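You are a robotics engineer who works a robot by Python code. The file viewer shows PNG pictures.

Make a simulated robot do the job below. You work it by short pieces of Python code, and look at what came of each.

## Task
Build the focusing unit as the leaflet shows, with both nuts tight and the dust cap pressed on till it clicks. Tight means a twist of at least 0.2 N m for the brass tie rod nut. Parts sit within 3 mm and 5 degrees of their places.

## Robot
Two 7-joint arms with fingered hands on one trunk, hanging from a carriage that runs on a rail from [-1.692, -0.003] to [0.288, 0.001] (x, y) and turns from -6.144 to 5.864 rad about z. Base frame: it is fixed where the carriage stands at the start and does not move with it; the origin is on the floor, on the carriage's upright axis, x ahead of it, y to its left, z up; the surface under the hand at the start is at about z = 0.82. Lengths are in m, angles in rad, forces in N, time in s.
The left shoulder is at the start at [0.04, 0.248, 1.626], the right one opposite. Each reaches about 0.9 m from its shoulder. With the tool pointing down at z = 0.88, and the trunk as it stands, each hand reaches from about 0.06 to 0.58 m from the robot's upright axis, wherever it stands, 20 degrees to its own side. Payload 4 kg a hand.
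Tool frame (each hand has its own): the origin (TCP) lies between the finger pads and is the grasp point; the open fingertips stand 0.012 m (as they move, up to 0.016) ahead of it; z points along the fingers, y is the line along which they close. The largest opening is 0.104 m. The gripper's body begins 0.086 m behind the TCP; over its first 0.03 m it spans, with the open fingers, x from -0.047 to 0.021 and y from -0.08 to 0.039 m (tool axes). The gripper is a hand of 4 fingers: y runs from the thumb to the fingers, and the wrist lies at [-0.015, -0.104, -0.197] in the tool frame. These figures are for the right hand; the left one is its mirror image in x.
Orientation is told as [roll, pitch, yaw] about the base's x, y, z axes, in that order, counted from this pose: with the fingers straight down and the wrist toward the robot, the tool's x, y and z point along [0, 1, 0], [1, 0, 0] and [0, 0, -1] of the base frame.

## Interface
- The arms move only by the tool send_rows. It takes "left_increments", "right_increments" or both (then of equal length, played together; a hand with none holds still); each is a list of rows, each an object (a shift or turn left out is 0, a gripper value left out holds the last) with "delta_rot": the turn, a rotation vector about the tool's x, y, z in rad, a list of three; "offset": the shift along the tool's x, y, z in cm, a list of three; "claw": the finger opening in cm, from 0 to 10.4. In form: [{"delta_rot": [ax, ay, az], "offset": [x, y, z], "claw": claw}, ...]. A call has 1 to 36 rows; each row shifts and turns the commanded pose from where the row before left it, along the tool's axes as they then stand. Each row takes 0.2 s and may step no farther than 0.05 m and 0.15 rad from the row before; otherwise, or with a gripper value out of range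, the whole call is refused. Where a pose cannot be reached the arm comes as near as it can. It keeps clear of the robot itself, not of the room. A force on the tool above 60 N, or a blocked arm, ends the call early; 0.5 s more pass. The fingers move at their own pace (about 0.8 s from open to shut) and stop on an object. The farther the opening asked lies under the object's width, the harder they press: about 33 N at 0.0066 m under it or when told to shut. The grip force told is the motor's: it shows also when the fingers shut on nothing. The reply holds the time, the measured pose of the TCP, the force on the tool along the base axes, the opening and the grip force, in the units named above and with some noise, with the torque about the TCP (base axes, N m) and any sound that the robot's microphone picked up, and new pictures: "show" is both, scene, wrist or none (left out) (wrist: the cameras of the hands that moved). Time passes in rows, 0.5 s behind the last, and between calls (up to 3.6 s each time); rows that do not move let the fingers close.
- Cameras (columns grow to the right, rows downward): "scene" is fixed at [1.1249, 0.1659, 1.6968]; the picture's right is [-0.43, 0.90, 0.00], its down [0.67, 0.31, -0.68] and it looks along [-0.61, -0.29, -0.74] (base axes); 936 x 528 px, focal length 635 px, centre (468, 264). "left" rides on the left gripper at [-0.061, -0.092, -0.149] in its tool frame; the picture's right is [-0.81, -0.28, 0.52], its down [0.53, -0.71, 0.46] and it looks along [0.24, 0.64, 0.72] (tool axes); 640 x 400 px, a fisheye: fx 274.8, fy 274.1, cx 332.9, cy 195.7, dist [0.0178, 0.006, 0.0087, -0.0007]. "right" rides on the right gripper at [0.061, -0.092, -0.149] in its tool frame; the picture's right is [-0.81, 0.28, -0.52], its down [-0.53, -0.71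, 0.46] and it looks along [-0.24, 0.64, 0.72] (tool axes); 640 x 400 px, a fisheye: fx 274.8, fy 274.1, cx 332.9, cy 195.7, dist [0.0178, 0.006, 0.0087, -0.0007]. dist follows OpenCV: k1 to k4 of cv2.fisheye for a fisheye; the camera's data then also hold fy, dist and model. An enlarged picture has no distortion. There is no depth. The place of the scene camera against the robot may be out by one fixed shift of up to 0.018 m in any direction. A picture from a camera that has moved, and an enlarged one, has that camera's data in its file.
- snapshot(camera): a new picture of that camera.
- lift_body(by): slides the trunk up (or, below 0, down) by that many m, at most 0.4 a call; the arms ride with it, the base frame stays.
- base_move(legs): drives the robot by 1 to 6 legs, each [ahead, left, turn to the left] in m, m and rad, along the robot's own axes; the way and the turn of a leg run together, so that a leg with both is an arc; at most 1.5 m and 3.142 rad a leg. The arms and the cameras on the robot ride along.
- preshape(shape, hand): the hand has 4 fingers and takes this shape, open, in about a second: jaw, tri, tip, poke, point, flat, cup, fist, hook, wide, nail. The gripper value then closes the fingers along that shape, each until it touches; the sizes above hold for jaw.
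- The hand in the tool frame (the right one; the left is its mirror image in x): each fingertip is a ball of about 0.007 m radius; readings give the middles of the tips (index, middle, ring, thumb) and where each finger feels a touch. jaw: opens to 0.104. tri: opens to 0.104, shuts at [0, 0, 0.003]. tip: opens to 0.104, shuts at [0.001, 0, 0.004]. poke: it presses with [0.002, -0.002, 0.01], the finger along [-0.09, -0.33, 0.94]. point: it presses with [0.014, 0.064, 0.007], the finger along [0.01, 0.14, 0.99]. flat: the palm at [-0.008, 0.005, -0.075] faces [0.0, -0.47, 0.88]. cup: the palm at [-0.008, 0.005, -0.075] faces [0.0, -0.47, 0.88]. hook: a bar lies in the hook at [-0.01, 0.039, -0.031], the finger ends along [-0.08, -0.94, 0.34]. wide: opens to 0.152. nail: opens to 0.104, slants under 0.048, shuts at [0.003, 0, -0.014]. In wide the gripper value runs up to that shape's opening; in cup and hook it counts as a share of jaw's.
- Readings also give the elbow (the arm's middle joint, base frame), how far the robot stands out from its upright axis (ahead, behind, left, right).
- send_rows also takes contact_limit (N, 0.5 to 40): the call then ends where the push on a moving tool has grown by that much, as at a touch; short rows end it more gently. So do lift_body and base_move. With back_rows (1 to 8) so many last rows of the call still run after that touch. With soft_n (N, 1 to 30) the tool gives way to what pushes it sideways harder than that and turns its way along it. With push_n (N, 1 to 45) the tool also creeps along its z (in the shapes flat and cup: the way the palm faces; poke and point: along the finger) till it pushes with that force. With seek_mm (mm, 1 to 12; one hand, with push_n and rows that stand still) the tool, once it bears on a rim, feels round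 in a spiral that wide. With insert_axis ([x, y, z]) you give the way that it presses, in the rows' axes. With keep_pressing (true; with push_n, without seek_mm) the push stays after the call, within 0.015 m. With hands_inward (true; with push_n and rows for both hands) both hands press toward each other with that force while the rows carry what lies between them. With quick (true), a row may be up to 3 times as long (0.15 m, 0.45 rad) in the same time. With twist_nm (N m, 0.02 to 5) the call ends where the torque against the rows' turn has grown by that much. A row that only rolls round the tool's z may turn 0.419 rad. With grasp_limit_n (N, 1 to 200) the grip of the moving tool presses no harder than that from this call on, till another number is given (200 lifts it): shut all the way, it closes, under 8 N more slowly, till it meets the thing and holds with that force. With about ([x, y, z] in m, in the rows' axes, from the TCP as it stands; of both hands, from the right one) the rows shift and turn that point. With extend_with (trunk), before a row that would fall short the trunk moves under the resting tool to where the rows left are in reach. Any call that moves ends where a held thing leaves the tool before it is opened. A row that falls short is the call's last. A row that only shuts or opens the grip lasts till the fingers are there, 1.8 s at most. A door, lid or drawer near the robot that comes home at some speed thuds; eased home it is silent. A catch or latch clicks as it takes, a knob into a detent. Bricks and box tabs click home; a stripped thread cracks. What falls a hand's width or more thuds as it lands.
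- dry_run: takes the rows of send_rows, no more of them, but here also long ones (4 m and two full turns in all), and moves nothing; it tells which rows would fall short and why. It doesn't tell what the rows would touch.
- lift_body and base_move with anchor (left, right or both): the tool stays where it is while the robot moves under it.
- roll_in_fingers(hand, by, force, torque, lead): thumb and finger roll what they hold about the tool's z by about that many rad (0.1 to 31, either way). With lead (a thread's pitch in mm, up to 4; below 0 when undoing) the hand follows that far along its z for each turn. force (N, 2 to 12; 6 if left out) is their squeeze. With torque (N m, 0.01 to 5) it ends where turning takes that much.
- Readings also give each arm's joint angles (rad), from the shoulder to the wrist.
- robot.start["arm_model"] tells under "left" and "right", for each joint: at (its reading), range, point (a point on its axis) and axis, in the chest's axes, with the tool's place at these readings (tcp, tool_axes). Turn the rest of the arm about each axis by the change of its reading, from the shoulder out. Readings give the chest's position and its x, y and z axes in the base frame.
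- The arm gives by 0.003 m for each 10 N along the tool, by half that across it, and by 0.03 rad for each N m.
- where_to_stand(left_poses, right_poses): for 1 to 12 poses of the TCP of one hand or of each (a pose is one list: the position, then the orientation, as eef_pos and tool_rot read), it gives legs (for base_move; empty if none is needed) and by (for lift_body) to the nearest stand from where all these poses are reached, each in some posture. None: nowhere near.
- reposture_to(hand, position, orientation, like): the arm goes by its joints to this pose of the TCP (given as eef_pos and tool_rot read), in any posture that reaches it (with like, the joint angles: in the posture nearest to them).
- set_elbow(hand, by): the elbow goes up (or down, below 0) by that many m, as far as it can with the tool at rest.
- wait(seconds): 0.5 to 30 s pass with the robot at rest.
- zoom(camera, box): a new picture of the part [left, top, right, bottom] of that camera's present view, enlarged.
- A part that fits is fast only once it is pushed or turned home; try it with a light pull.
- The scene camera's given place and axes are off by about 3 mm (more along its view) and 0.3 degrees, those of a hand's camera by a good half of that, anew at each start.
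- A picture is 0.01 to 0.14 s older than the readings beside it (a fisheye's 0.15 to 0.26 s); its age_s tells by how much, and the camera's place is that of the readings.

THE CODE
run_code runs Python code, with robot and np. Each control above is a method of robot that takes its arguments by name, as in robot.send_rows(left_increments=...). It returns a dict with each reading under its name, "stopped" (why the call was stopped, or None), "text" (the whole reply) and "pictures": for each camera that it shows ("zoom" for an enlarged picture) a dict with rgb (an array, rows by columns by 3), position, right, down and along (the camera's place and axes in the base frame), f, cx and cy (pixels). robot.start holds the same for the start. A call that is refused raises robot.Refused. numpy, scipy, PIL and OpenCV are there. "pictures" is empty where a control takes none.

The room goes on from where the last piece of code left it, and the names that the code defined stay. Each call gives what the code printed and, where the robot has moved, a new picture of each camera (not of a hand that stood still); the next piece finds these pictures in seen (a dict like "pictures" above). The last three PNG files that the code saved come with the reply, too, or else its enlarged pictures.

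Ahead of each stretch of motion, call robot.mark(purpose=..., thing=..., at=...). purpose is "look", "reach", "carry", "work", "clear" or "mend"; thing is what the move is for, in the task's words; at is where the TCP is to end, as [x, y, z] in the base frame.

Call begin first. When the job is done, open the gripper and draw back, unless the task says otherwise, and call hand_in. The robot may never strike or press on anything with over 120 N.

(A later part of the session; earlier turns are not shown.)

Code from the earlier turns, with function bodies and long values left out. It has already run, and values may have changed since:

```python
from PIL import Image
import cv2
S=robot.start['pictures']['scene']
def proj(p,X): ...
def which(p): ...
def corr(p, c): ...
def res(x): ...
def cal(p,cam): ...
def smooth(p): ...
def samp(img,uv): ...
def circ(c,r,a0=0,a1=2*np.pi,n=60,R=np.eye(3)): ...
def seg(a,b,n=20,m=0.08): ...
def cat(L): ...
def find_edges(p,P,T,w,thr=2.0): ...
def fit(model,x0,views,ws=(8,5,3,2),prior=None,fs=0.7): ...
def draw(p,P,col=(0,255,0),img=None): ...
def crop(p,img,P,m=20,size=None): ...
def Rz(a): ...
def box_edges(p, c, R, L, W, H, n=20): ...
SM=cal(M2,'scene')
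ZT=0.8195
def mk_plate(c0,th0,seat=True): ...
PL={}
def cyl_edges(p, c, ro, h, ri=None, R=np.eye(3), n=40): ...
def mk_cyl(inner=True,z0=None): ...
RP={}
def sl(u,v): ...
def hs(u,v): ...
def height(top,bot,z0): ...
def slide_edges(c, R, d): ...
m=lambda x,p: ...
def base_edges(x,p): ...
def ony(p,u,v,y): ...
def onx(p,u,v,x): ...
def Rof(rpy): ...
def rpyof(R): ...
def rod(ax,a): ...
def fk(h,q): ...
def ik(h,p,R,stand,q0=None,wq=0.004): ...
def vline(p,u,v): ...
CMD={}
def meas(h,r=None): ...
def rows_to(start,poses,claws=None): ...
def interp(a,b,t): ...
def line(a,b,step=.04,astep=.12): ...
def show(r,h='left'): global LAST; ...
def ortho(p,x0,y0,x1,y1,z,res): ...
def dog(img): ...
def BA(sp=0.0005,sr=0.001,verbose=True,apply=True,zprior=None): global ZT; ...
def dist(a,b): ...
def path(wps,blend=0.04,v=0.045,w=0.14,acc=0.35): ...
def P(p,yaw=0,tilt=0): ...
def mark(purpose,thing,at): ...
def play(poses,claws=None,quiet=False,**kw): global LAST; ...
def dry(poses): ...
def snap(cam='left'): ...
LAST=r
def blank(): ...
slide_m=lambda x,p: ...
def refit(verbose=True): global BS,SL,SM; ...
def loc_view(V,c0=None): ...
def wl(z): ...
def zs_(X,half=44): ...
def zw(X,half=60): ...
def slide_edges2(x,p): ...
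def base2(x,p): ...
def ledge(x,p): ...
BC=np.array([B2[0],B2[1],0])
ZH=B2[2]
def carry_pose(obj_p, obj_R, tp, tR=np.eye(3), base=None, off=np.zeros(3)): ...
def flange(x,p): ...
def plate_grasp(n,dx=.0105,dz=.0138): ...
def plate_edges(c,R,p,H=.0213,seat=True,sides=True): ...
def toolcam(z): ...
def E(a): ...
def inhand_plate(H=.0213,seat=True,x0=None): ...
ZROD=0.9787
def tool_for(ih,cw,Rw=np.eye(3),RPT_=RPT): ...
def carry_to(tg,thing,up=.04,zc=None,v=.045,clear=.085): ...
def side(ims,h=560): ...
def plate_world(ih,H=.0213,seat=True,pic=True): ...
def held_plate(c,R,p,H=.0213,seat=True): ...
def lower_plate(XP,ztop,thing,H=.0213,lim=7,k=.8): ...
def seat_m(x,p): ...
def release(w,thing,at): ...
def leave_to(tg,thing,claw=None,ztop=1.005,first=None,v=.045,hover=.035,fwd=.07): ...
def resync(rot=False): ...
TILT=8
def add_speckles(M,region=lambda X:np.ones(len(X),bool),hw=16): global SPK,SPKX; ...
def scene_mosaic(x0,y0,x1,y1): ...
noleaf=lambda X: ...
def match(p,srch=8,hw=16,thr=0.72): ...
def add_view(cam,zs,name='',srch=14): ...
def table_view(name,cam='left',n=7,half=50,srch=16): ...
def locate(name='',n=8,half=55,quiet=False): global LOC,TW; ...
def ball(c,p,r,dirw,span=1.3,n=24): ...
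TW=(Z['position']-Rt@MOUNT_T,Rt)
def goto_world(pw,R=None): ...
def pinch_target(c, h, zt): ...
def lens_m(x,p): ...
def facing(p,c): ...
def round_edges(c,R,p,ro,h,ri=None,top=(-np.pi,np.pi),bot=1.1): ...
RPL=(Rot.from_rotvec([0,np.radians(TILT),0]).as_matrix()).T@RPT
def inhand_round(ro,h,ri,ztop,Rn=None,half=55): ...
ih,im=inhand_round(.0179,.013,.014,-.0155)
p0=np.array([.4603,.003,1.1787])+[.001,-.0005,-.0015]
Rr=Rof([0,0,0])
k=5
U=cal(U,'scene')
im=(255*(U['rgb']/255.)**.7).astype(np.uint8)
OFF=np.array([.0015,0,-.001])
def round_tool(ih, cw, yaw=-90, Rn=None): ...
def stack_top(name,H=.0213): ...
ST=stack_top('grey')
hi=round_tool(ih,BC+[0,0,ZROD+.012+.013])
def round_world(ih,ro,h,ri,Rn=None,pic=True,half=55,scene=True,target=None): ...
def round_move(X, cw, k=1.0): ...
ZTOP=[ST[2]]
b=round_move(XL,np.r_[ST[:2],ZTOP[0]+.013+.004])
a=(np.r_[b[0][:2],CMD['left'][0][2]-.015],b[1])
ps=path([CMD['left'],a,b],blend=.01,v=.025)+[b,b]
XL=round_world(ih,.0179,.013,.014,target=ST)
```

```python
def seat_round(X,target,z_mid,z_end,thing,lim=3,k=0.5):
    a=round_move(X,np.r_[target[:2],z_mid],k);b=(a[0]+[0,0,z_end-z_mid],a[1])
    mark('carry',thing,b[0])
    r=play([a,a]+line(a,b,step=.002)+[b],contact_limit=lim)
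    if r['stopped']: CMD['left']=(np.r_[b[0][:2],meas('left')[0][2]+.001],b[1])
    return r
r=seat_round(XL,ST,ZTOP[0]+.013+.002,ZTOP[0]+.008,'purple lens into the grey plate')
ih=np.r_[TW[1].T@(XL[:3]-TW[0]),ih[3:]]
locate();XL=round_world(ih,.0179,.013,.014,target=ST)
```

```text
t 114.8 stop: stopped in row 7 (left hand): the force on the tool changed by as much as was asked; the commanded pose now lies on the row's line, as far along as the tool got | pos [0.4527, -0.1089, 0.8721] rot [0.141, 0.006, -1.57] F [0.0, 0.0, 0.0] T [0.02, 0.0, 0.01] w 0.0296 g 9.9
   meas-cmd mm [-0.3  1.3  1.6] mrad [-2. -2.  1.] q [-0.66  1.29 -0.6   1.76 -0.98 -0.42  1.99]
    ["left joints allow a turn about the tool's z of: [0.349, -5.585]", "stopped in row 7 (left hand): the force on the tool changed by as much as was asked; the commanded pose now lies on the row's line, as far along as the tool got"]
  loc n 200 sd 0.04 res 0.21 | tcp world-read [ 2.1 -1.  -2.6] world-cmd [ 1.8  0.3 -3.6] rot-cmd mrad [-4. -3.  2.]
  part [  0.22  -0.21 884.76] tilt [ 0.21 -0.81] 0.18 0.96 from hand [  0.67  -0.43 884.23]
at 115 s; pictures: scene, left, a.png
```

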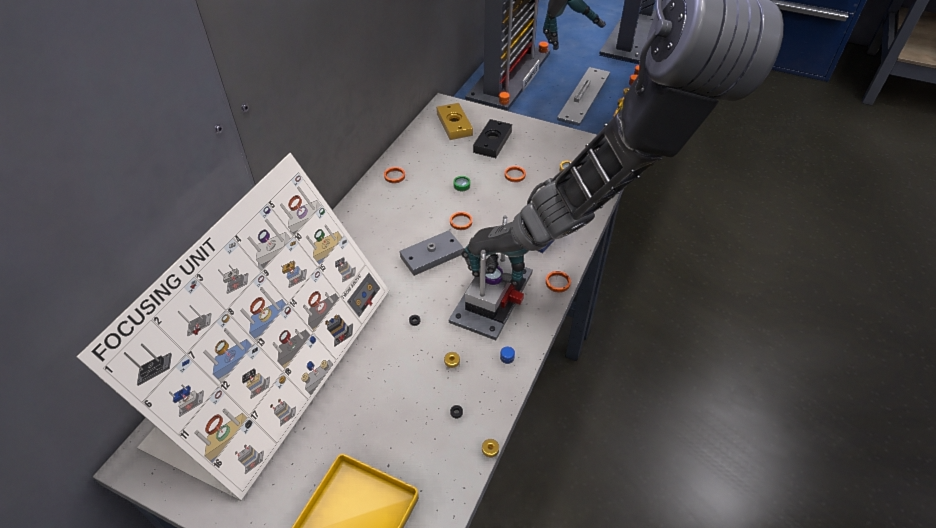

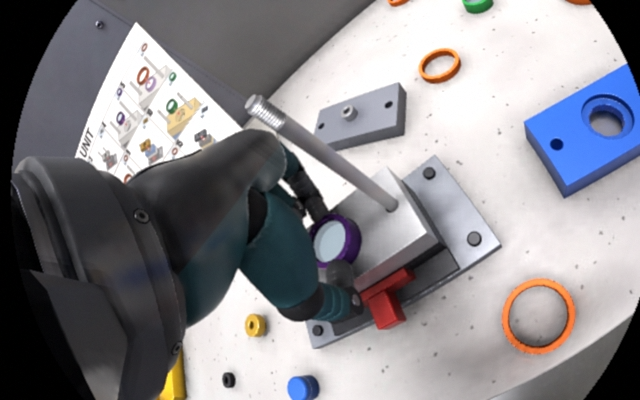

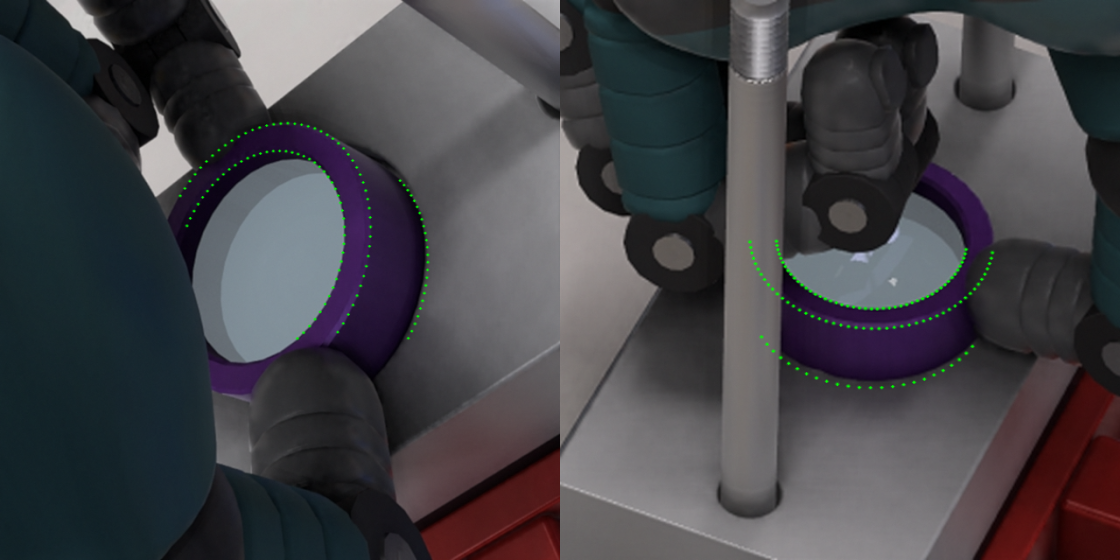

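```python
r=release(4.5,'purple lens',CMD['left'][0]+[0,0,.13])
locate()
def seated_lens(z,pic=True):
    Zw=zw(np.r_[ST[:2],z],55);Zs=zs_(np.r_[ST[:2],z],24)
    def m(x,p):
        R=E([x[3],x[4],0]);a=facing(p,x)
        lo,hi=(-.5,3.0) if p['cam']=='left' else (-1.0,2.4)
        return cat([circ(x[:3],.0179,a+lo,a+hi,48,R),circ(x[:3],.014,a+lo,a+hi,48,R)])
    x,e,f=fit(m,[*ST[:2],z,0,0],[Zw,Zs],ws=(10,6,4,3,2),prior=[.002]*3+[.05]*2)
    print('  seated',((x[:3]-np.r_[ST[:2],z])*1000).round(2),'tilt',np.degrees(x[3:]).round(2),round(e,2),round(f,2))
    if pic: side([draw(Zw,m(x,Zw)[0]),draw(Zs,m(x,Zs)[0])])
    return x
LS=seated_lens(ZTOP[0]+.008)
```

```text
t 116.1 stop: None | pos [0.4526, -0.109, 0.8722] rot [0.141, 0.006, -1.571] F [-0.7, 0.0, -0.6] T [0.06, 0.0, 0.01] w 0.0454 g 0.0
   meas-cmd mm [-0.4  1.2 -0.9] mrad [-2. -2. -0.] q [-0.66  1.29 -0.6   1.76 -0.98 -0.41  1.99]
    ["left joints allow a turn about the tool's z of: [0.349, -5.585]"]
  loc n 199 sd 0.04 res 0.21 | tcp world-read [ 2.1 -0.9 -2.6] world-cmd [ 1.7  0.3 -3.5] rot-cmd mrad [-3. -2.  2.]
  seated [0.25 0.08 0.55] tilt [ 0.16 -0.3 ] 0.2 0.97
at 116 s; pictures: scene, left, a.png
```

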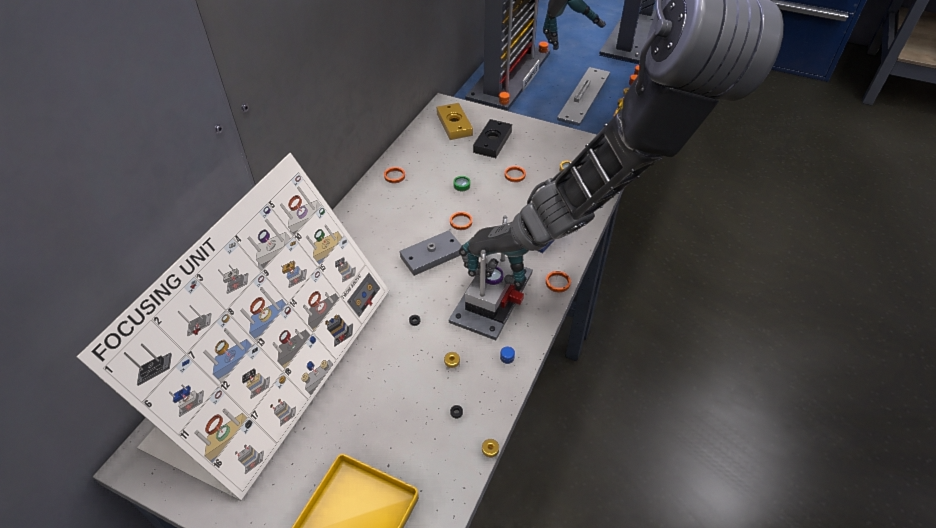

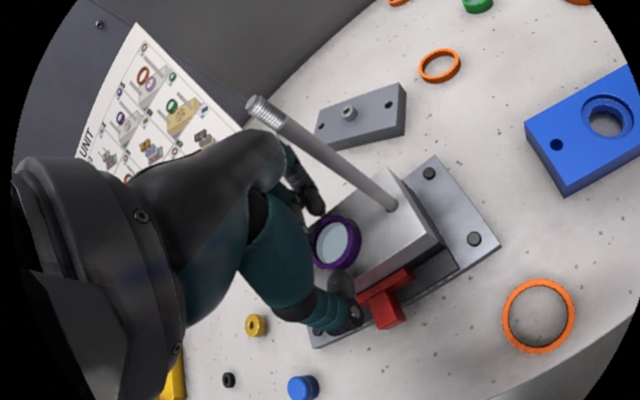

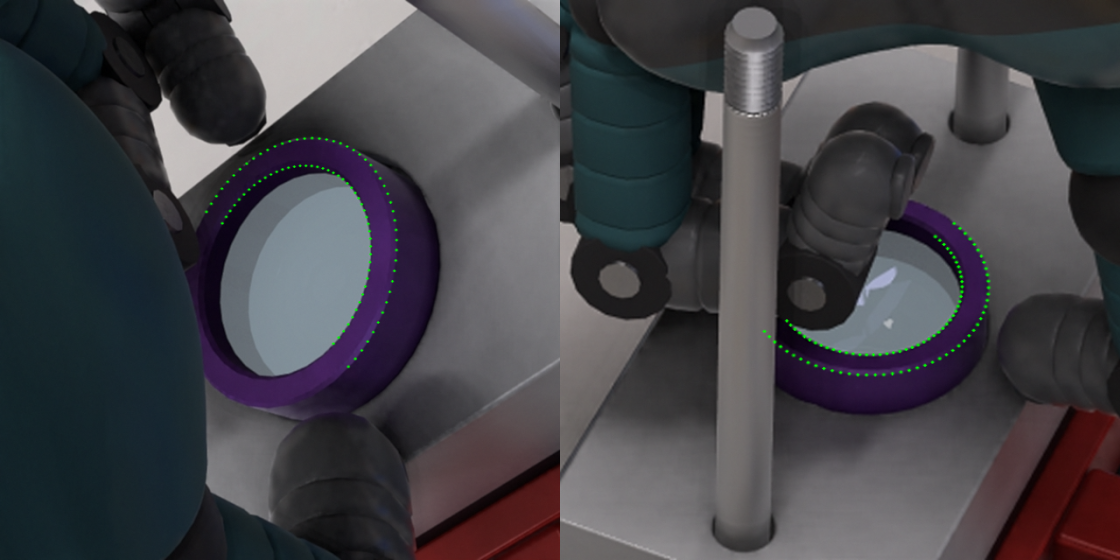

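```python
HOME=(CMD['left'][0].copy(),CMD['left'][1].copy(),(TW[0]-CMD['left'][0]).copy())
OFF=np.array([.002,.0003,-.003])
def nail_pose(c,h,yaw,tilt=None):
    R=P([0,0,0],yaw,TILT if tilt is None else tilt)[1];return np.r_[c[:2],ZT+h]-R@[-.001,0,-.014]-OFF,R
c=CMD['left'];G=nail_pose(RP['r4'],.0085+.016,-35)
wps=[c,(c[0]+[0,0,.022],c[1]),(np.r_[c[0][0],-.035,c[0][2]+.022],c[1]),(G[0]+[0,0,.03],G[1]),G]
ps=path(wps,blend=[.008,.02,.02],v=.035)+[G,G];print(len(ps),dry(ps))
mark('reach','orange ring',G[0]-[0,0,.016])
r=play(ps,claws=[None]*3+[4.8]*(len(ps)-3));print(r['left_fingertips'])
locate()
def tipmid(zt=None):
    t=(np.array(LAST['left_fingertips'][0])+LAST['left_fingertips'][3])/2
    return TW[0]+TW[1]@[-.001,0,t[2] if zt is None else zt]
print((tipmid()-np.r_[RP['r4'][:2],ZT])*1000)
Zw=zw(np.r_[RP['r4'][:2],.83],70)
side([draw(Zw,mk_cyl()(RP['r4'],Zw)[0]),zs_(np.r_[RP['r4'][:2],.85],40)['rgb']])
```

```text
14 ['every row is in reach']
t 119.2 stop: None | pos [0.368, -0.0115, 0.8294] rot [0.136, -0.001, -0.613] F [0.2, 0.3, -0.9] T [0.02, 0.0, -0.03] w 0.0477 g 0.1
   meas-cmd mm [ 0.   0.9 -2.3] mrad [-4.  1. -2.] q [-0.71  0.9  -0.67  1.8  -0.62 -1.09  2.14]
    ["left joints allow a turn about the tool's z of: [1.396, -2.967]"]
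[[-0.0002, 0.0322, -0.0144], [0.009, -0.0045, -0.0472], [0.0253, -0.0073, -0.0546], [-0.001, -0.0321, -0.0149]]
  loc n 149 sd 0.04 res 0.16 | tcp world-read [ 1.7 -1.2 -1.8] world-cmd [ 1.8 -0.3 -4.1] rot-cmd mrad [-6. -1.  0.]
[-0.2768 -0.6273 24.0239]
at 119 s; pictures: scene, left, a.png
```

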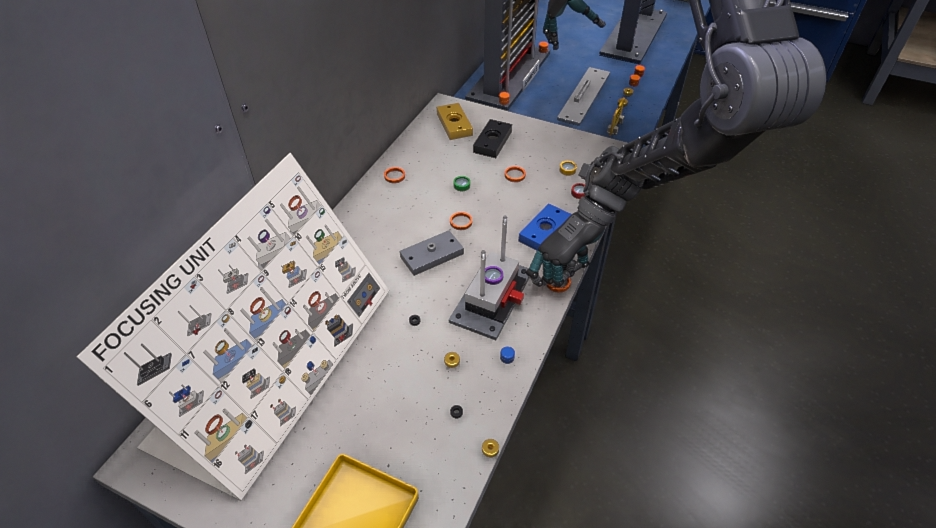

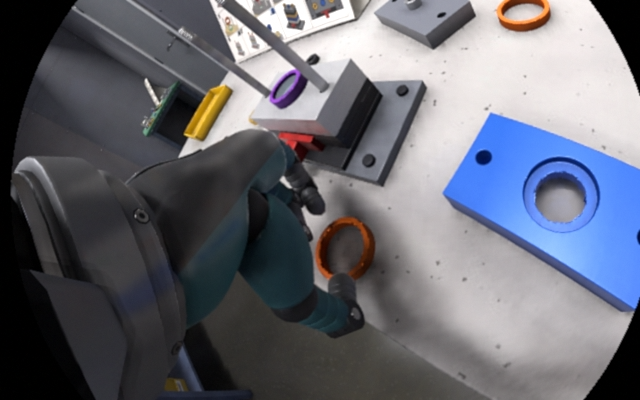

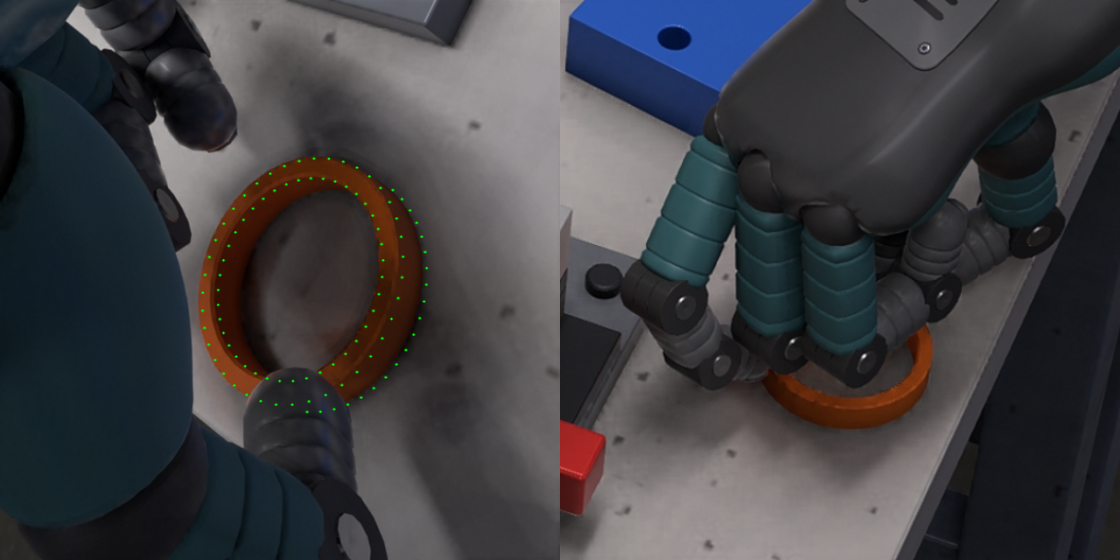

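```python
def table_round(n,ro,h,ri,half=70,Zs=None,pic=False):
    c=np.r_[RP[n][:2],ZT+h];Zw=zw(c,half);Zs=SM if Zs is None else Zs
    def m(x,p):
        a=facing(p,x);lo,hi=(-.4,2.8) if p['cam']=='left' else (-3.14,3.14);bl=(-.2,1.2) if p['cam']=='left' else (-1.2,1.2)
        out=[circ(x[:3],ro,a+lo,a+hi,48),circ(x[:3]-[0,0,x[3]],ro,a+bl[0],a+bl[1],24)]
        if ri: out.append(circ(x[:3],ri,a+lo,a+hi,48))
        return cat(out)
    x,e,f=fit(m,np.r_[c,h],[Zw,Zs],ws=(10,6,4,3,2),prior=[.002]*3+[.001])
    print('  table part',n,((x[:3]-c)*1000).round(2),'h',round(x[3]*1000,2),round(e,2),round(f,2))
    if pic: side([draw(Zw,m(x,Zw)[0])])
    return x
xr=table_round('r4',.0225,.008,.0185,pic=True)
```

```text
table part r4 [0.46 0.04 0.39] h 7.9 0.13 1.0
at 119 s; pictures: a.png
```

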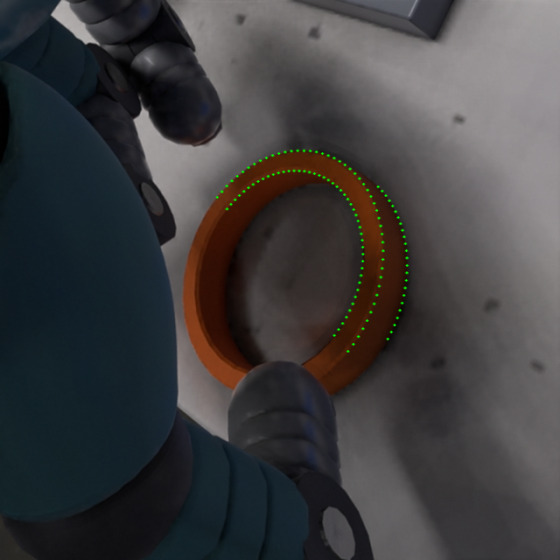

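```python
def nail_pick(x,thing,grip=8,hc=.0085):
    dv=np.r_[x[:2],ZT+hc]-tipmid();c=CMD['left']
    a=(c[0]+[dv[0],dv[1],dv[2]+.009],c[1]);b=(c[0]+dv+[0,0,-.0015],c[1])
    mark('reach',thing,b[0])
    r=play([interp(c,a,.6),a]+line(a,b,step=.002)+[b],contact_limit=3)
    if r['stopped']: CMD['left']=(np.r_[b[0][:2],meas('left')[0][2]+.0015],b[1])
    return r
r=nail_pick(xr,'orange ring')
locate();print((tipmid()-np.r_[xr[:2],ZT])*1000)
Zw=zw(np.r_[RP['r4'][:2],.83],55)
side([draw(Zw,circ(xr[:3],.0225)[0]),zs_(np.r_[RP['r4'][:2],.83],25)['rgb']])
```

```text
t 121.6 stop: stopped in row 9 (left hand): the force on the tool changed by as much as was asked; the commanded pose now lies on the row's line, as far along as the tool got | pos [0.3693, -0.0111, 0.8143] rot [0.134, -0.001, -0.613] F [-0.2, -0.3, 1.3] T [-0.04, -0.01, 0.01] w 0.0479 g 0.0
   meas-cmd mm [ 0.6  0.6 -0.4] mrad [-5.  2. -2.] q [-0.69  0.86 -0.68  1.73 -0.64 -1.06  2.14]
    ["left joints allow a turn about the tool's z of: [1.396, -2.967]", "stopped in row 9 (left hand): the force on the tool changed by as much as was asked; the commanded pose now lies on the row's line, as far along as the tool got"]
  loc n 137 sd 0.04 res 0.19 | tcp world-read [ 1.8 -0.7 -1.9] world-cmd [ 2.4 -0.1 -3.4] rot-cmd mrad [-6. -1.  0.]
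[0.599  0.2064 8.8038]
at 122 s; pictures: scene, left, a.png
```

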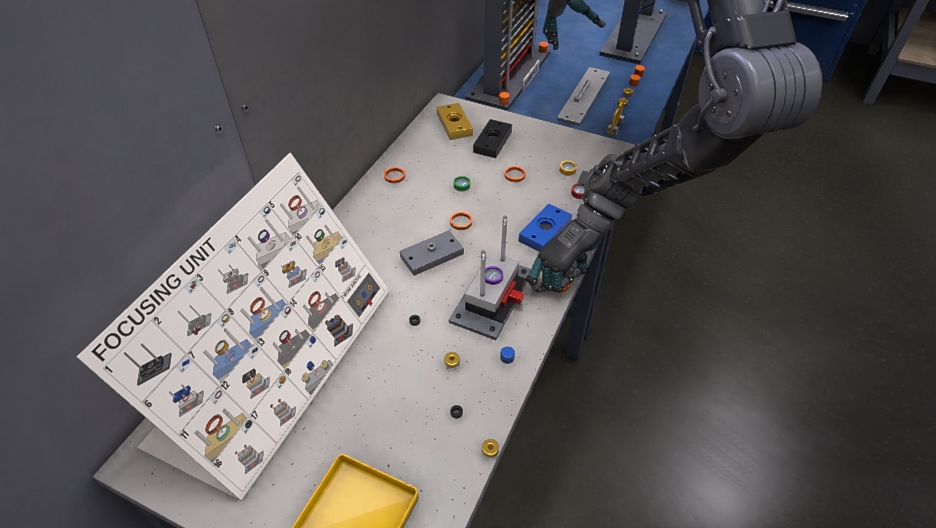

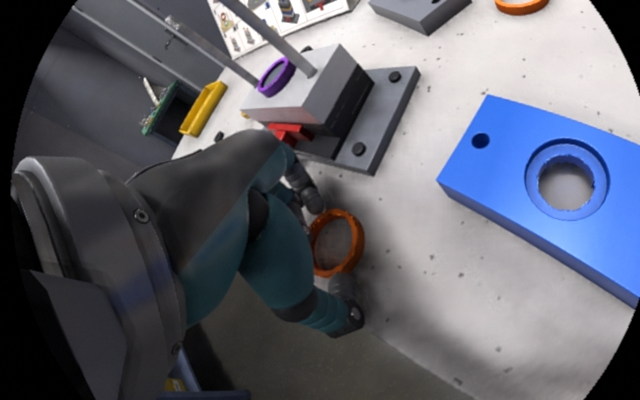

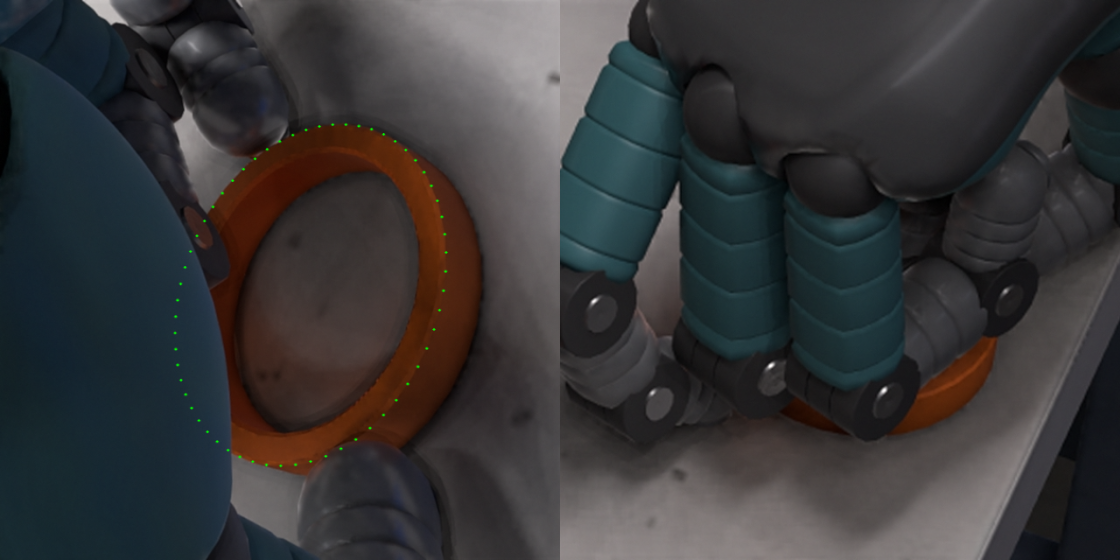

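```python
def nail_shut(grip=7):
    z0=meas('left')[0][2]
    r=play([CMD['left']],claws=[0],grasp_limit_n=grip,push_n=2);print(r['left_fingertips'])
    return r
r=nail_shut()
ih,im=inhand_round(.0225,.008,.0185,-.0135)
side([im])
```

```text
t 122.7 stop: None | pos [0.3693, -0.0112, 0.8143] rot [0.134, -0.001, -0.613] F [0.1, -0.1, 0.3] T [-0.02, 0.01, 0.01] w 0.0403 g 6.9
   meas-cmd mm [ 0.6  0.5 -1.5] mrad [-5.  2. -2.] q [-0.69  0.86 -0.68  1.73 -0.64 -1.06  2.14]
    ["left joints allow a turn about the tool's z of: [1.396, -2.967]"]
[[-0.0003, 0.0271, -0.0135], [0.0092, -0.0035, -0.0521], [0.0255, -0.0057, -0.0602], [-0.0005, -0.0288, -0.0152]]
in hand mm [ -1.96   0.55 -14.42] deg [ 0.49 -0.65] 0.25 0.98
at 123 s; pictures: scene, left, a.png
```

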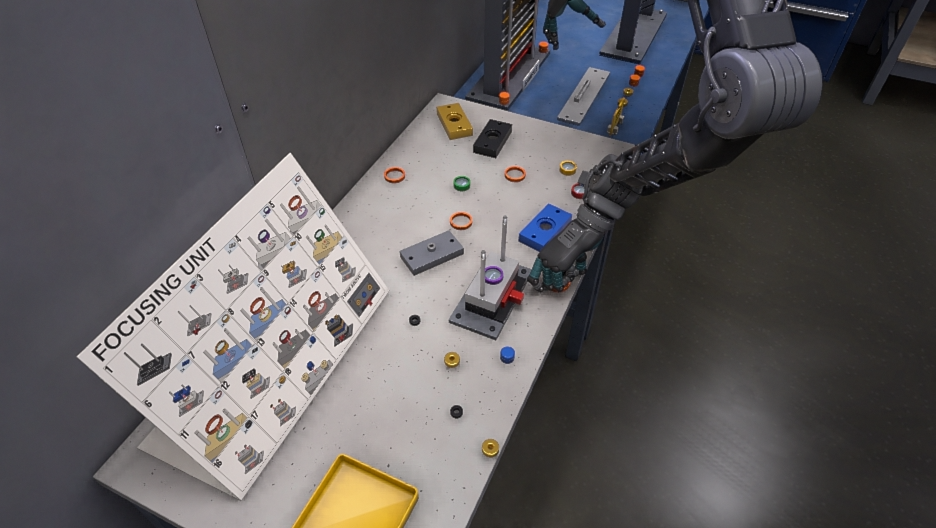

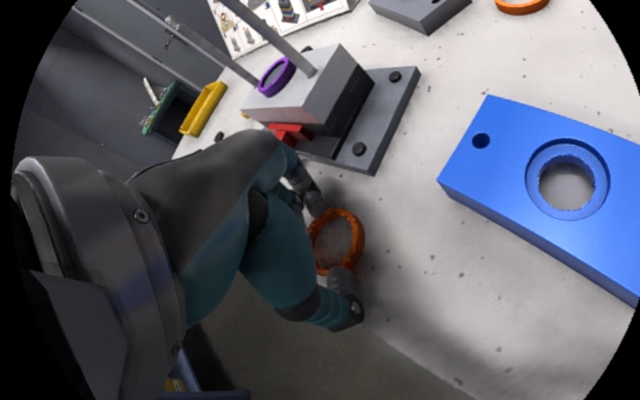

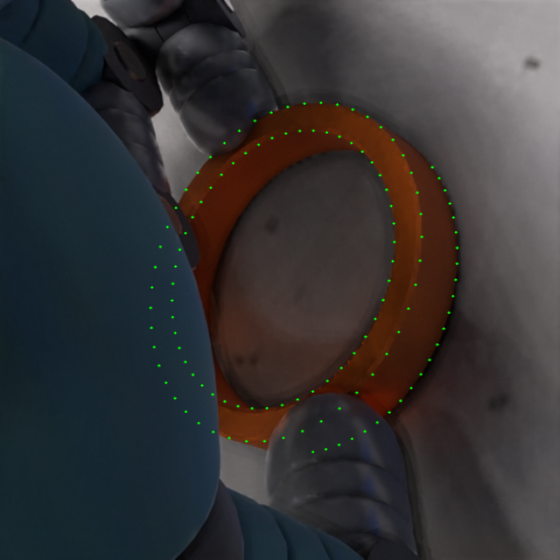

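```python
OFF=np.array([.0018,.0003,-.0035])
tg=round_tool(ih,np.r_[LS[:2],LS[2]+.004+.008]);c=CMD['left']
zc=tg[0][2]+.012
l1=[(c[0]+[0,0,.008*k],c[1]) for k in (1,2)]
wps=[l1[-1],(np.r_[c[0][:2],zc-.015],interp(c,tg,.2)[1]),(np.r_[tg[0][0],-.035,zc],tg[1]),(np.r_[tg[0][:2],zc],tg[1]),tg]
ps=l1+path(wps,blend=[.02,.02,.008],v=.03)+[tg,tg];print(len(ps),dry(ps))
mark('carry','orange ring round the purple lens',tg[0]-[0,0,.012])
r=play(ps)
locate();XL=round_world(ih,.0225,.008,.0185,target=LS)
```

```text
16 ['every row is in reach']
t 126.1 stop: None | pos [0.4538, -0.1088, 0.8824] rot [0.128, -0.011, -1.567] F [-0.1, 0.6, -0.7] T [0.0, 0.05, -0.01] w 0.04 g 7.0
   meas-cmd mm [ 1.1  1.  -1.4] mrad [-3.  0.  4.] q [-0.68  1.33 -0.61  1.78 -1.05 -0.44  2.09]
    ["left joints allow a turn about the tool's z of: [0.349, -5.585]"]
  loc n 221 sd 0.04 res 0.19 | tcp world-read [ 1.  -1.2 -2. ] world-cmd [ 2.  -0.2 -3.3] rot-cmd mrad [-5.  0.  4.]
  part [  0.62  -0.73 894.25] tilt [-0.31 -0.91] 0.19 0.99 from hand [  0.21  -0.46 894.5 ]
at 126 s; pictures: scene, left, a.png
```

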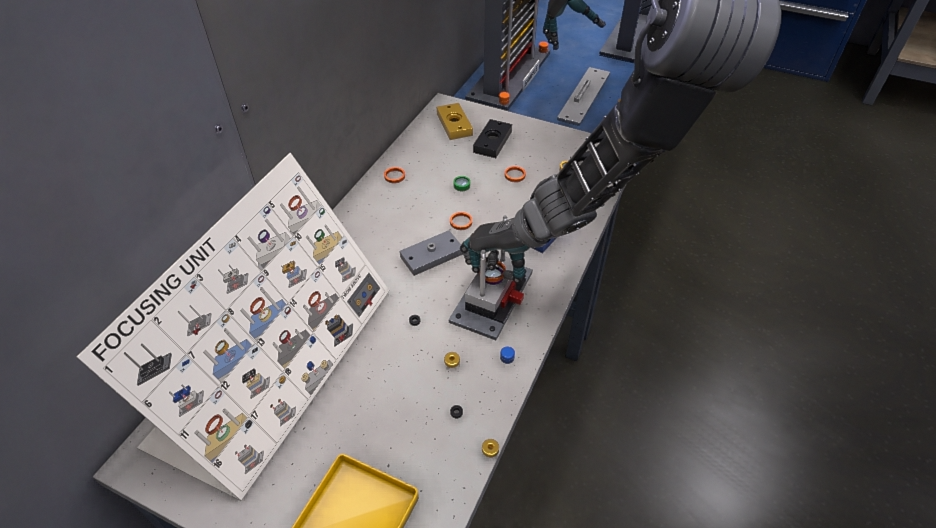

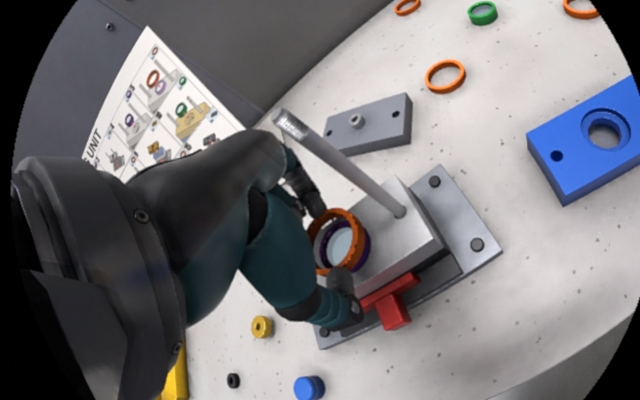

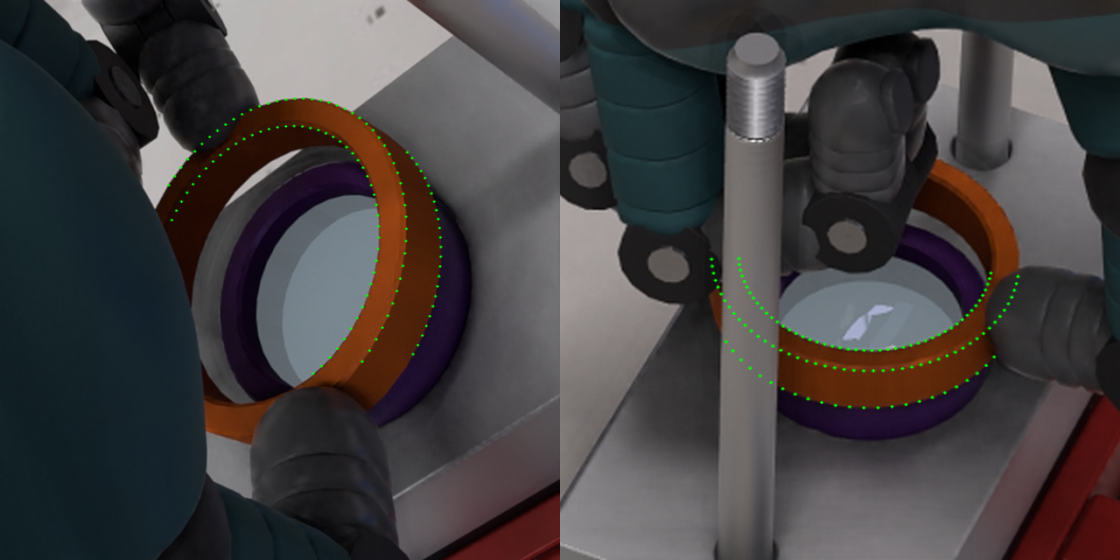

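```python
r=seat_round(XL,LS,LS[2]+.008+.002,ZTOP[0]+.008-.001,'orange ring round the purple lens')
ih=np.r_[TW[1].T@(XL[:3]-TW[0]),ih[3:]]
locate();XL=round_world(ih,.0225,.008,.0185,target=LS)
```

```text
t 128.4 stop: stopped in row 9 (left hand): the force on the tool changed by as much as was asked; the commanded pose now lies on the row's line, as far along as the tool got | pos [0.4525, -0.1088, 0.8709] rot [0.117, -0.01, -1.567] F [-0.4, 0.4, 0.3] T [-0.01, -0.02, -0.03] w 0.0401 g 7.0
   meas-cmd mm [0.5 0.2 0.7] mrad [-4.  3.  4.] q [-0.66  1.28 -0.61  1.74 -1.08 -0.4   2.1 ]
    ["left joints allow a turn about the tool's z of: [0.175, -5.585]", "stopped in row 9 (left hand): the force on the tool changed by as much as was asked; the commanded pose now lies on the row's line, as far along as the tool got"]
  loc n 161 sd 0.04 res 0.14 | tcp world-read [ 2.1 -0.3 -2.6] world-cmd [ 2.6 -0.1 -3.6] rot-cmd mrad [-4.  4.  4.]
  part [  0.5    0.39 882.42] tilt [ 0.  -0.1] 0.35 0.97 from hand [  0.66   0.09 882.12]
at 128 s; pictures: scene, left, a.png
```

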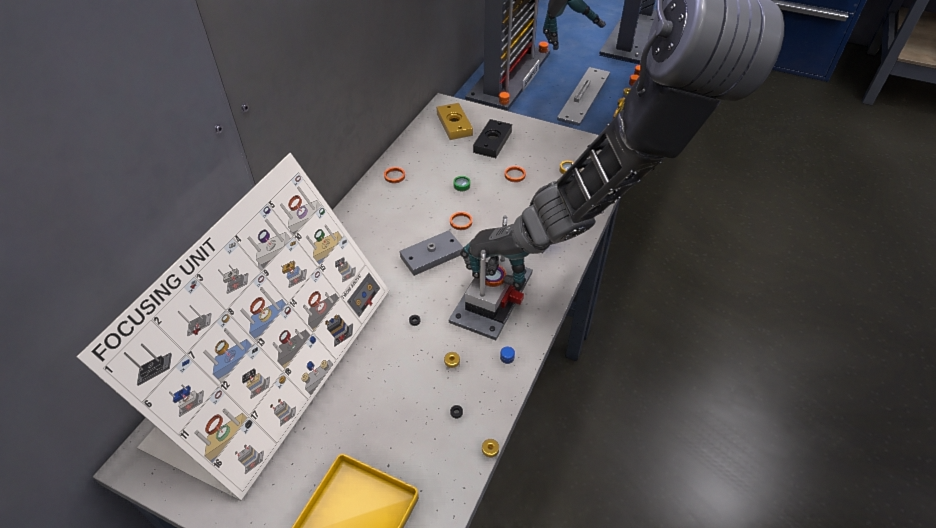

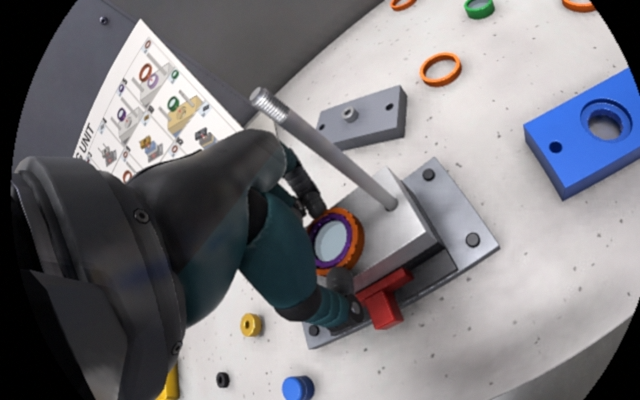

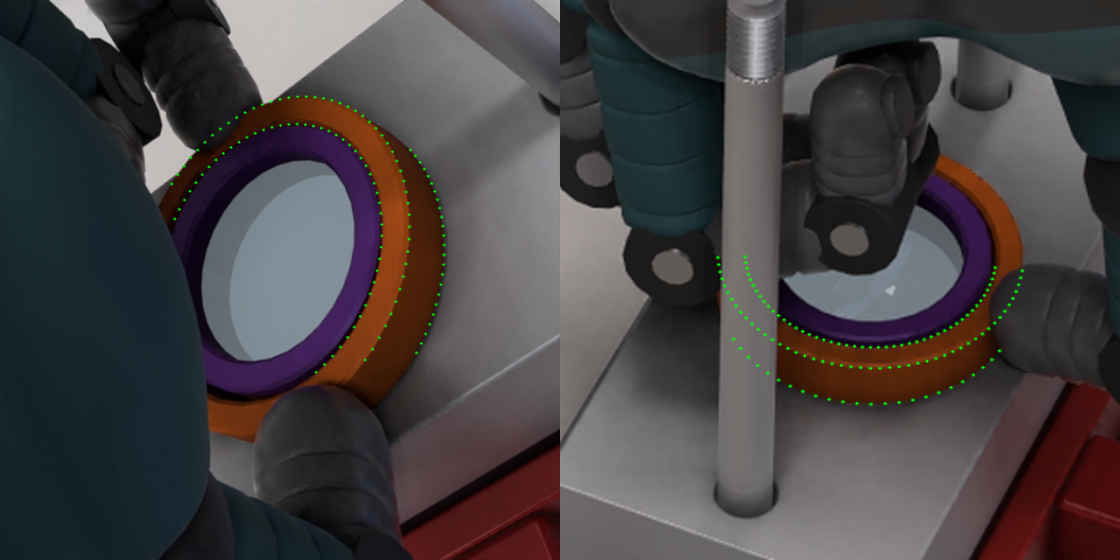

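```python
r=release(4.8,'orange ring',CMD['left'][0]+[0,.09,.025])
OFF=np.array([.002,0,-.003])
G=plate_grasp('blue',dx=.0095,dz=.0143);c=CMD['left'];hov=(G[0]+[0,0,.035],G[1])
wps=[c,(c[0]+[0,0,.024],c[1]),(np.r_[c[0][0],-.015,c[0][2]+.024],c[1]),(np.r_[.33,-.02,c[0][2]+.024],interp(c,hov,.5)[1]),(hov[0]+[0,0,.02],hov[1]),hov]
ps=path(wps,blend=[.008,.02,.04,.015],v=.04)+[hov];print(len(ps),dry(ps))
mark('reach','blue lens plate',G[0])
r=play(ps)
r=robot.preshape(shape='jaw',hand='left');show(r)
locate()
def table_plate(n,H=.022):
    x0=PL[n];Zw=zw(np.r_[x0[:2],ZT+.015],80)
    def m(x,p):
        if p['cam']=='scene': return plate_edges(x[:3],Rz(x[3]),p,H,n!='cover',sides=False)
        c=x[:3];R=Rz(x[3]);s=lambda a,b,n=16:seg(c+R@np.array(a),c+R@np.array(b),n,.04);a,b=.054,.02785
        return cat([s([-a,-b,0],[-a,b,0],24),s([-a,-b,0],[-.02,-b,0]),s([-a,b,0],[-.02,b,0]),circ(c+R@[-.044,0,0],.0045,n=30)])
    x,e,f=fit(m,[*x0[:2],ZT+H,x0[2]],[Zw,SM],ws=(8,5,3,2));print('  table plate',((x[:3]-np.r_[x0[:2],ZT])*1000).round(2),np.degrees(x[3]-x0[2]).round(2),round(e,2),round(f,2))
    return x
def plate_pick(x,thing,H=.022,dx=.0085,depth=.0075):
    c=CMD['left'];pw=x[:3]-Rz(x[3])@[dx,0,0]-[0,0,depth];G=(c[0]+pw-TW[0],c[1])
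    mark('reach',thing,G[0]);ps=path([c,G],v=.015)
    play(ps,claws=[7.0]*len(ps));r=play([G],claws=[0],grasp_limit_n=30);print(r['left_fingertips'])
xb=table_plate('blue')
print(stack_top('grey'))
side([zs_(BC+[0,0,.88],30)['rgb']])
```

```text
t 129.6 stop: None | pos [0.4526, -0.1087, 0.8711] rot [0.117, -0.008, -1.567] F [1.2, 0.6, 0.8] T [0.0, -0.02, 0.0] w 0.0478 g 0.0
   meas-cmd mm [ 0.6  0.3 -0.8] mrad [-2.  3.  4.] q [-0.66  1.28 -0.61  1.74 -1.08 -0.4   2.1 ]
    ["left joints allow a turn about the tool's z of: [0.175, -5.585]"]
12 ['every row is in reach']
t 132.3 stop: None | pos [0.2409, -0.0815, 0.8677] rot [-0.004, -0.001, -1.772] F [-1.0, -0.5, 0.4] T [-0.04, 0.01, -0.01] w 0.0489 g 0.1
   meas-cmd mm [ 0.  -0.9 -2.5] mrad [-0.  4.  1.] q [-0.61  1.07 -0.82  1.96 -0.9  -0.5   1.57]
    ["left joints allow a turn about the tool's z of: [4.887, -2.967]"]
t 133.2 stop: None | pos [0.241, -0.0814, 0.8678] rot [-0.004, -0.001, -1.772] F [0.4, -0.3, 0.5] T [-0.03, -0.01, 0.02] w 0.0957 g 0.1
  loc n 157 sd 0.04 res 0.21 | tcp world-read [ 2.  -0.  -1.2] world-cmd [ 2.1 -0.9 -3.6] rot-cmd mrad [-3.  2.  4.]
  table plate [ 0.61  0.16 21.97] 0.01 0.09 0.98
grey top [  0.69   0.4  873.97] 0.3 0.19 0.93
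[ 0.4507 -0.11    0.874   0.0052]
at 145 s; pictures: scene, left, a.png
```

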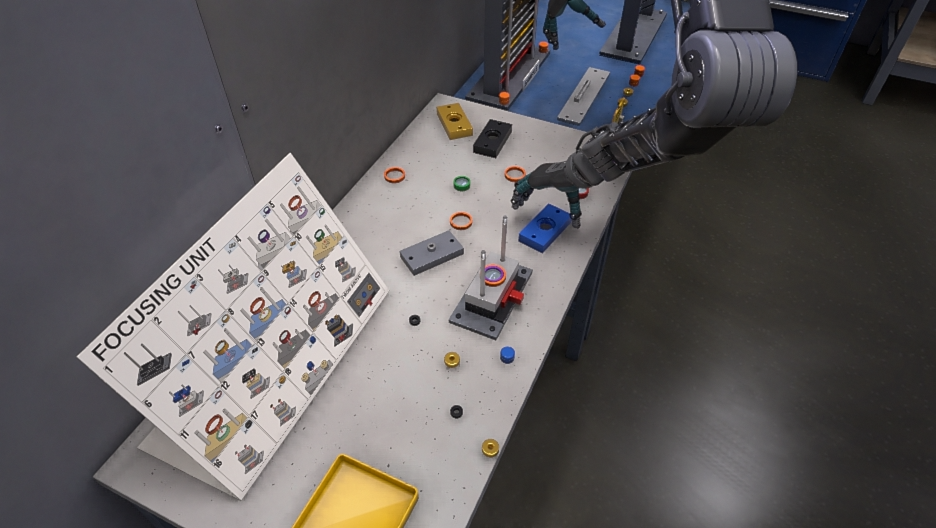

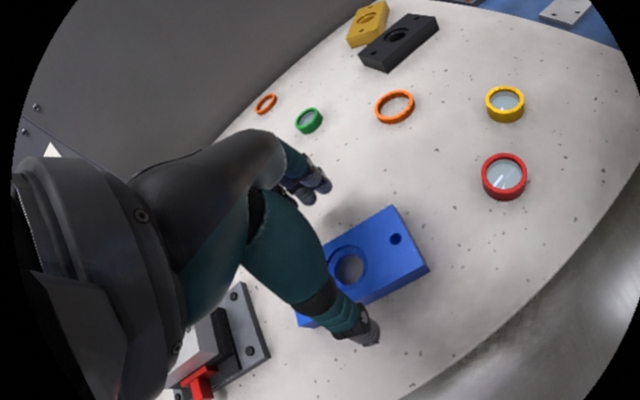

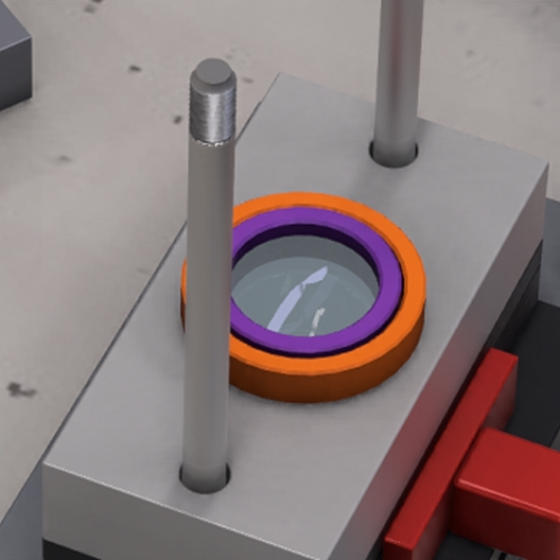

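```python
HP=.0217
plate_pick(xb,'blue lens plate')
ih,im=inhand_plate(H=HP,x0=[.008,0,-.0075,0,0,0])
OFF=np.array([.0025,.001,-.003])
tg=tool_for(ih,BC+[0,0,ZROD+.007+HP])
r=carry_to(tg,'blue lens plate',up=.07,zc=tg[0][2]+.012)
r=play([CMD['left']],quiet=True) if False else r
locate();XP=plate_world(ih,H=HP)
```

```text
t 147.7 stop: None | pos [0.2417, -0.0809, 0.8345] rot [-0.004, -0.001, -1.772] F [-0.2, 0.5, 0.1] T [0.04, 0.02, 0.03] w 0.0693 g 0.1
   meas-cmd mm [-0.7 -1.2 -1.5] mrad [-0.  4.  1.] q [-0.59  0.97 -0.8   1.83 -0.97 -0.43  1.6 ]
    ["left joints allow a turn about the tool's z of: [4.887, -2.967]"]
t 149.2 stop: None | pos [0.2418, -0.0806, 0.8348] rot [-0.004, -0.001, -1.772] F [0.8, 1.3, -0.6] T [0.0, -0.01, -0.04] w 0.0448 g 30.3
   meas-cmd mm [-0.6 -0.9 -1.2] mrad [-0.  4.  1.] q [-0.59  0.97 -0.8   1.83 -0.97 -0.43  1.6 ]
    ["left joints allow a turn about the tool's z of: [4.887, -2.967]"]
[[-0.0046, 0.0317, 0.0048], [0.0108, 0.0324, 0.0037], [0.0276, 0.032, -0.0004], [-0.0006, -0.0334, 0.0034]]
in hand mm [ 8.22  0.21 -6.3 ] deg [0.46 0.17 1.08] 0.26 0.97
11 ['every row is in reach']
t 151.7 stop: None | pos [0.4399, -0.1115, 1.002] rot [-0.003, -0.013, -1.586] F [-0.2, -0.2, -2.8] T [-0.04, 0.03, 0.01] w 0.043 g 30.1
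   meas-cmd mm [ 0.6 -0.4 -2.1] mrad [-5.  6.  4.] q [-0.67  1.9  -0.8   2.13 -1.17 -0.64  2.63]
    ["left joints allow a turn about the tool's z of: [1.396, -2.793]"]
  loc n 250 sd 0.05 res 0.12 | tcp world-read [ 1.8 -0.1 -1. ] world-cmd [ 2.4 -0.5 -3.1] rot-cmd mrad [-4.  8.  2.]
 wrist only [   0.48   -1.33 1006.59] [-0.72  0.64  0.86] 0.17 0.97
 both       [   0.44   -1.42 1006.71] [-0.77  0.52  0.77] 0.24 0.97 tcp world-cmd [ 2.4 -0.5 -3.1]
at 152 s; pictures: scene, left, a.png
```

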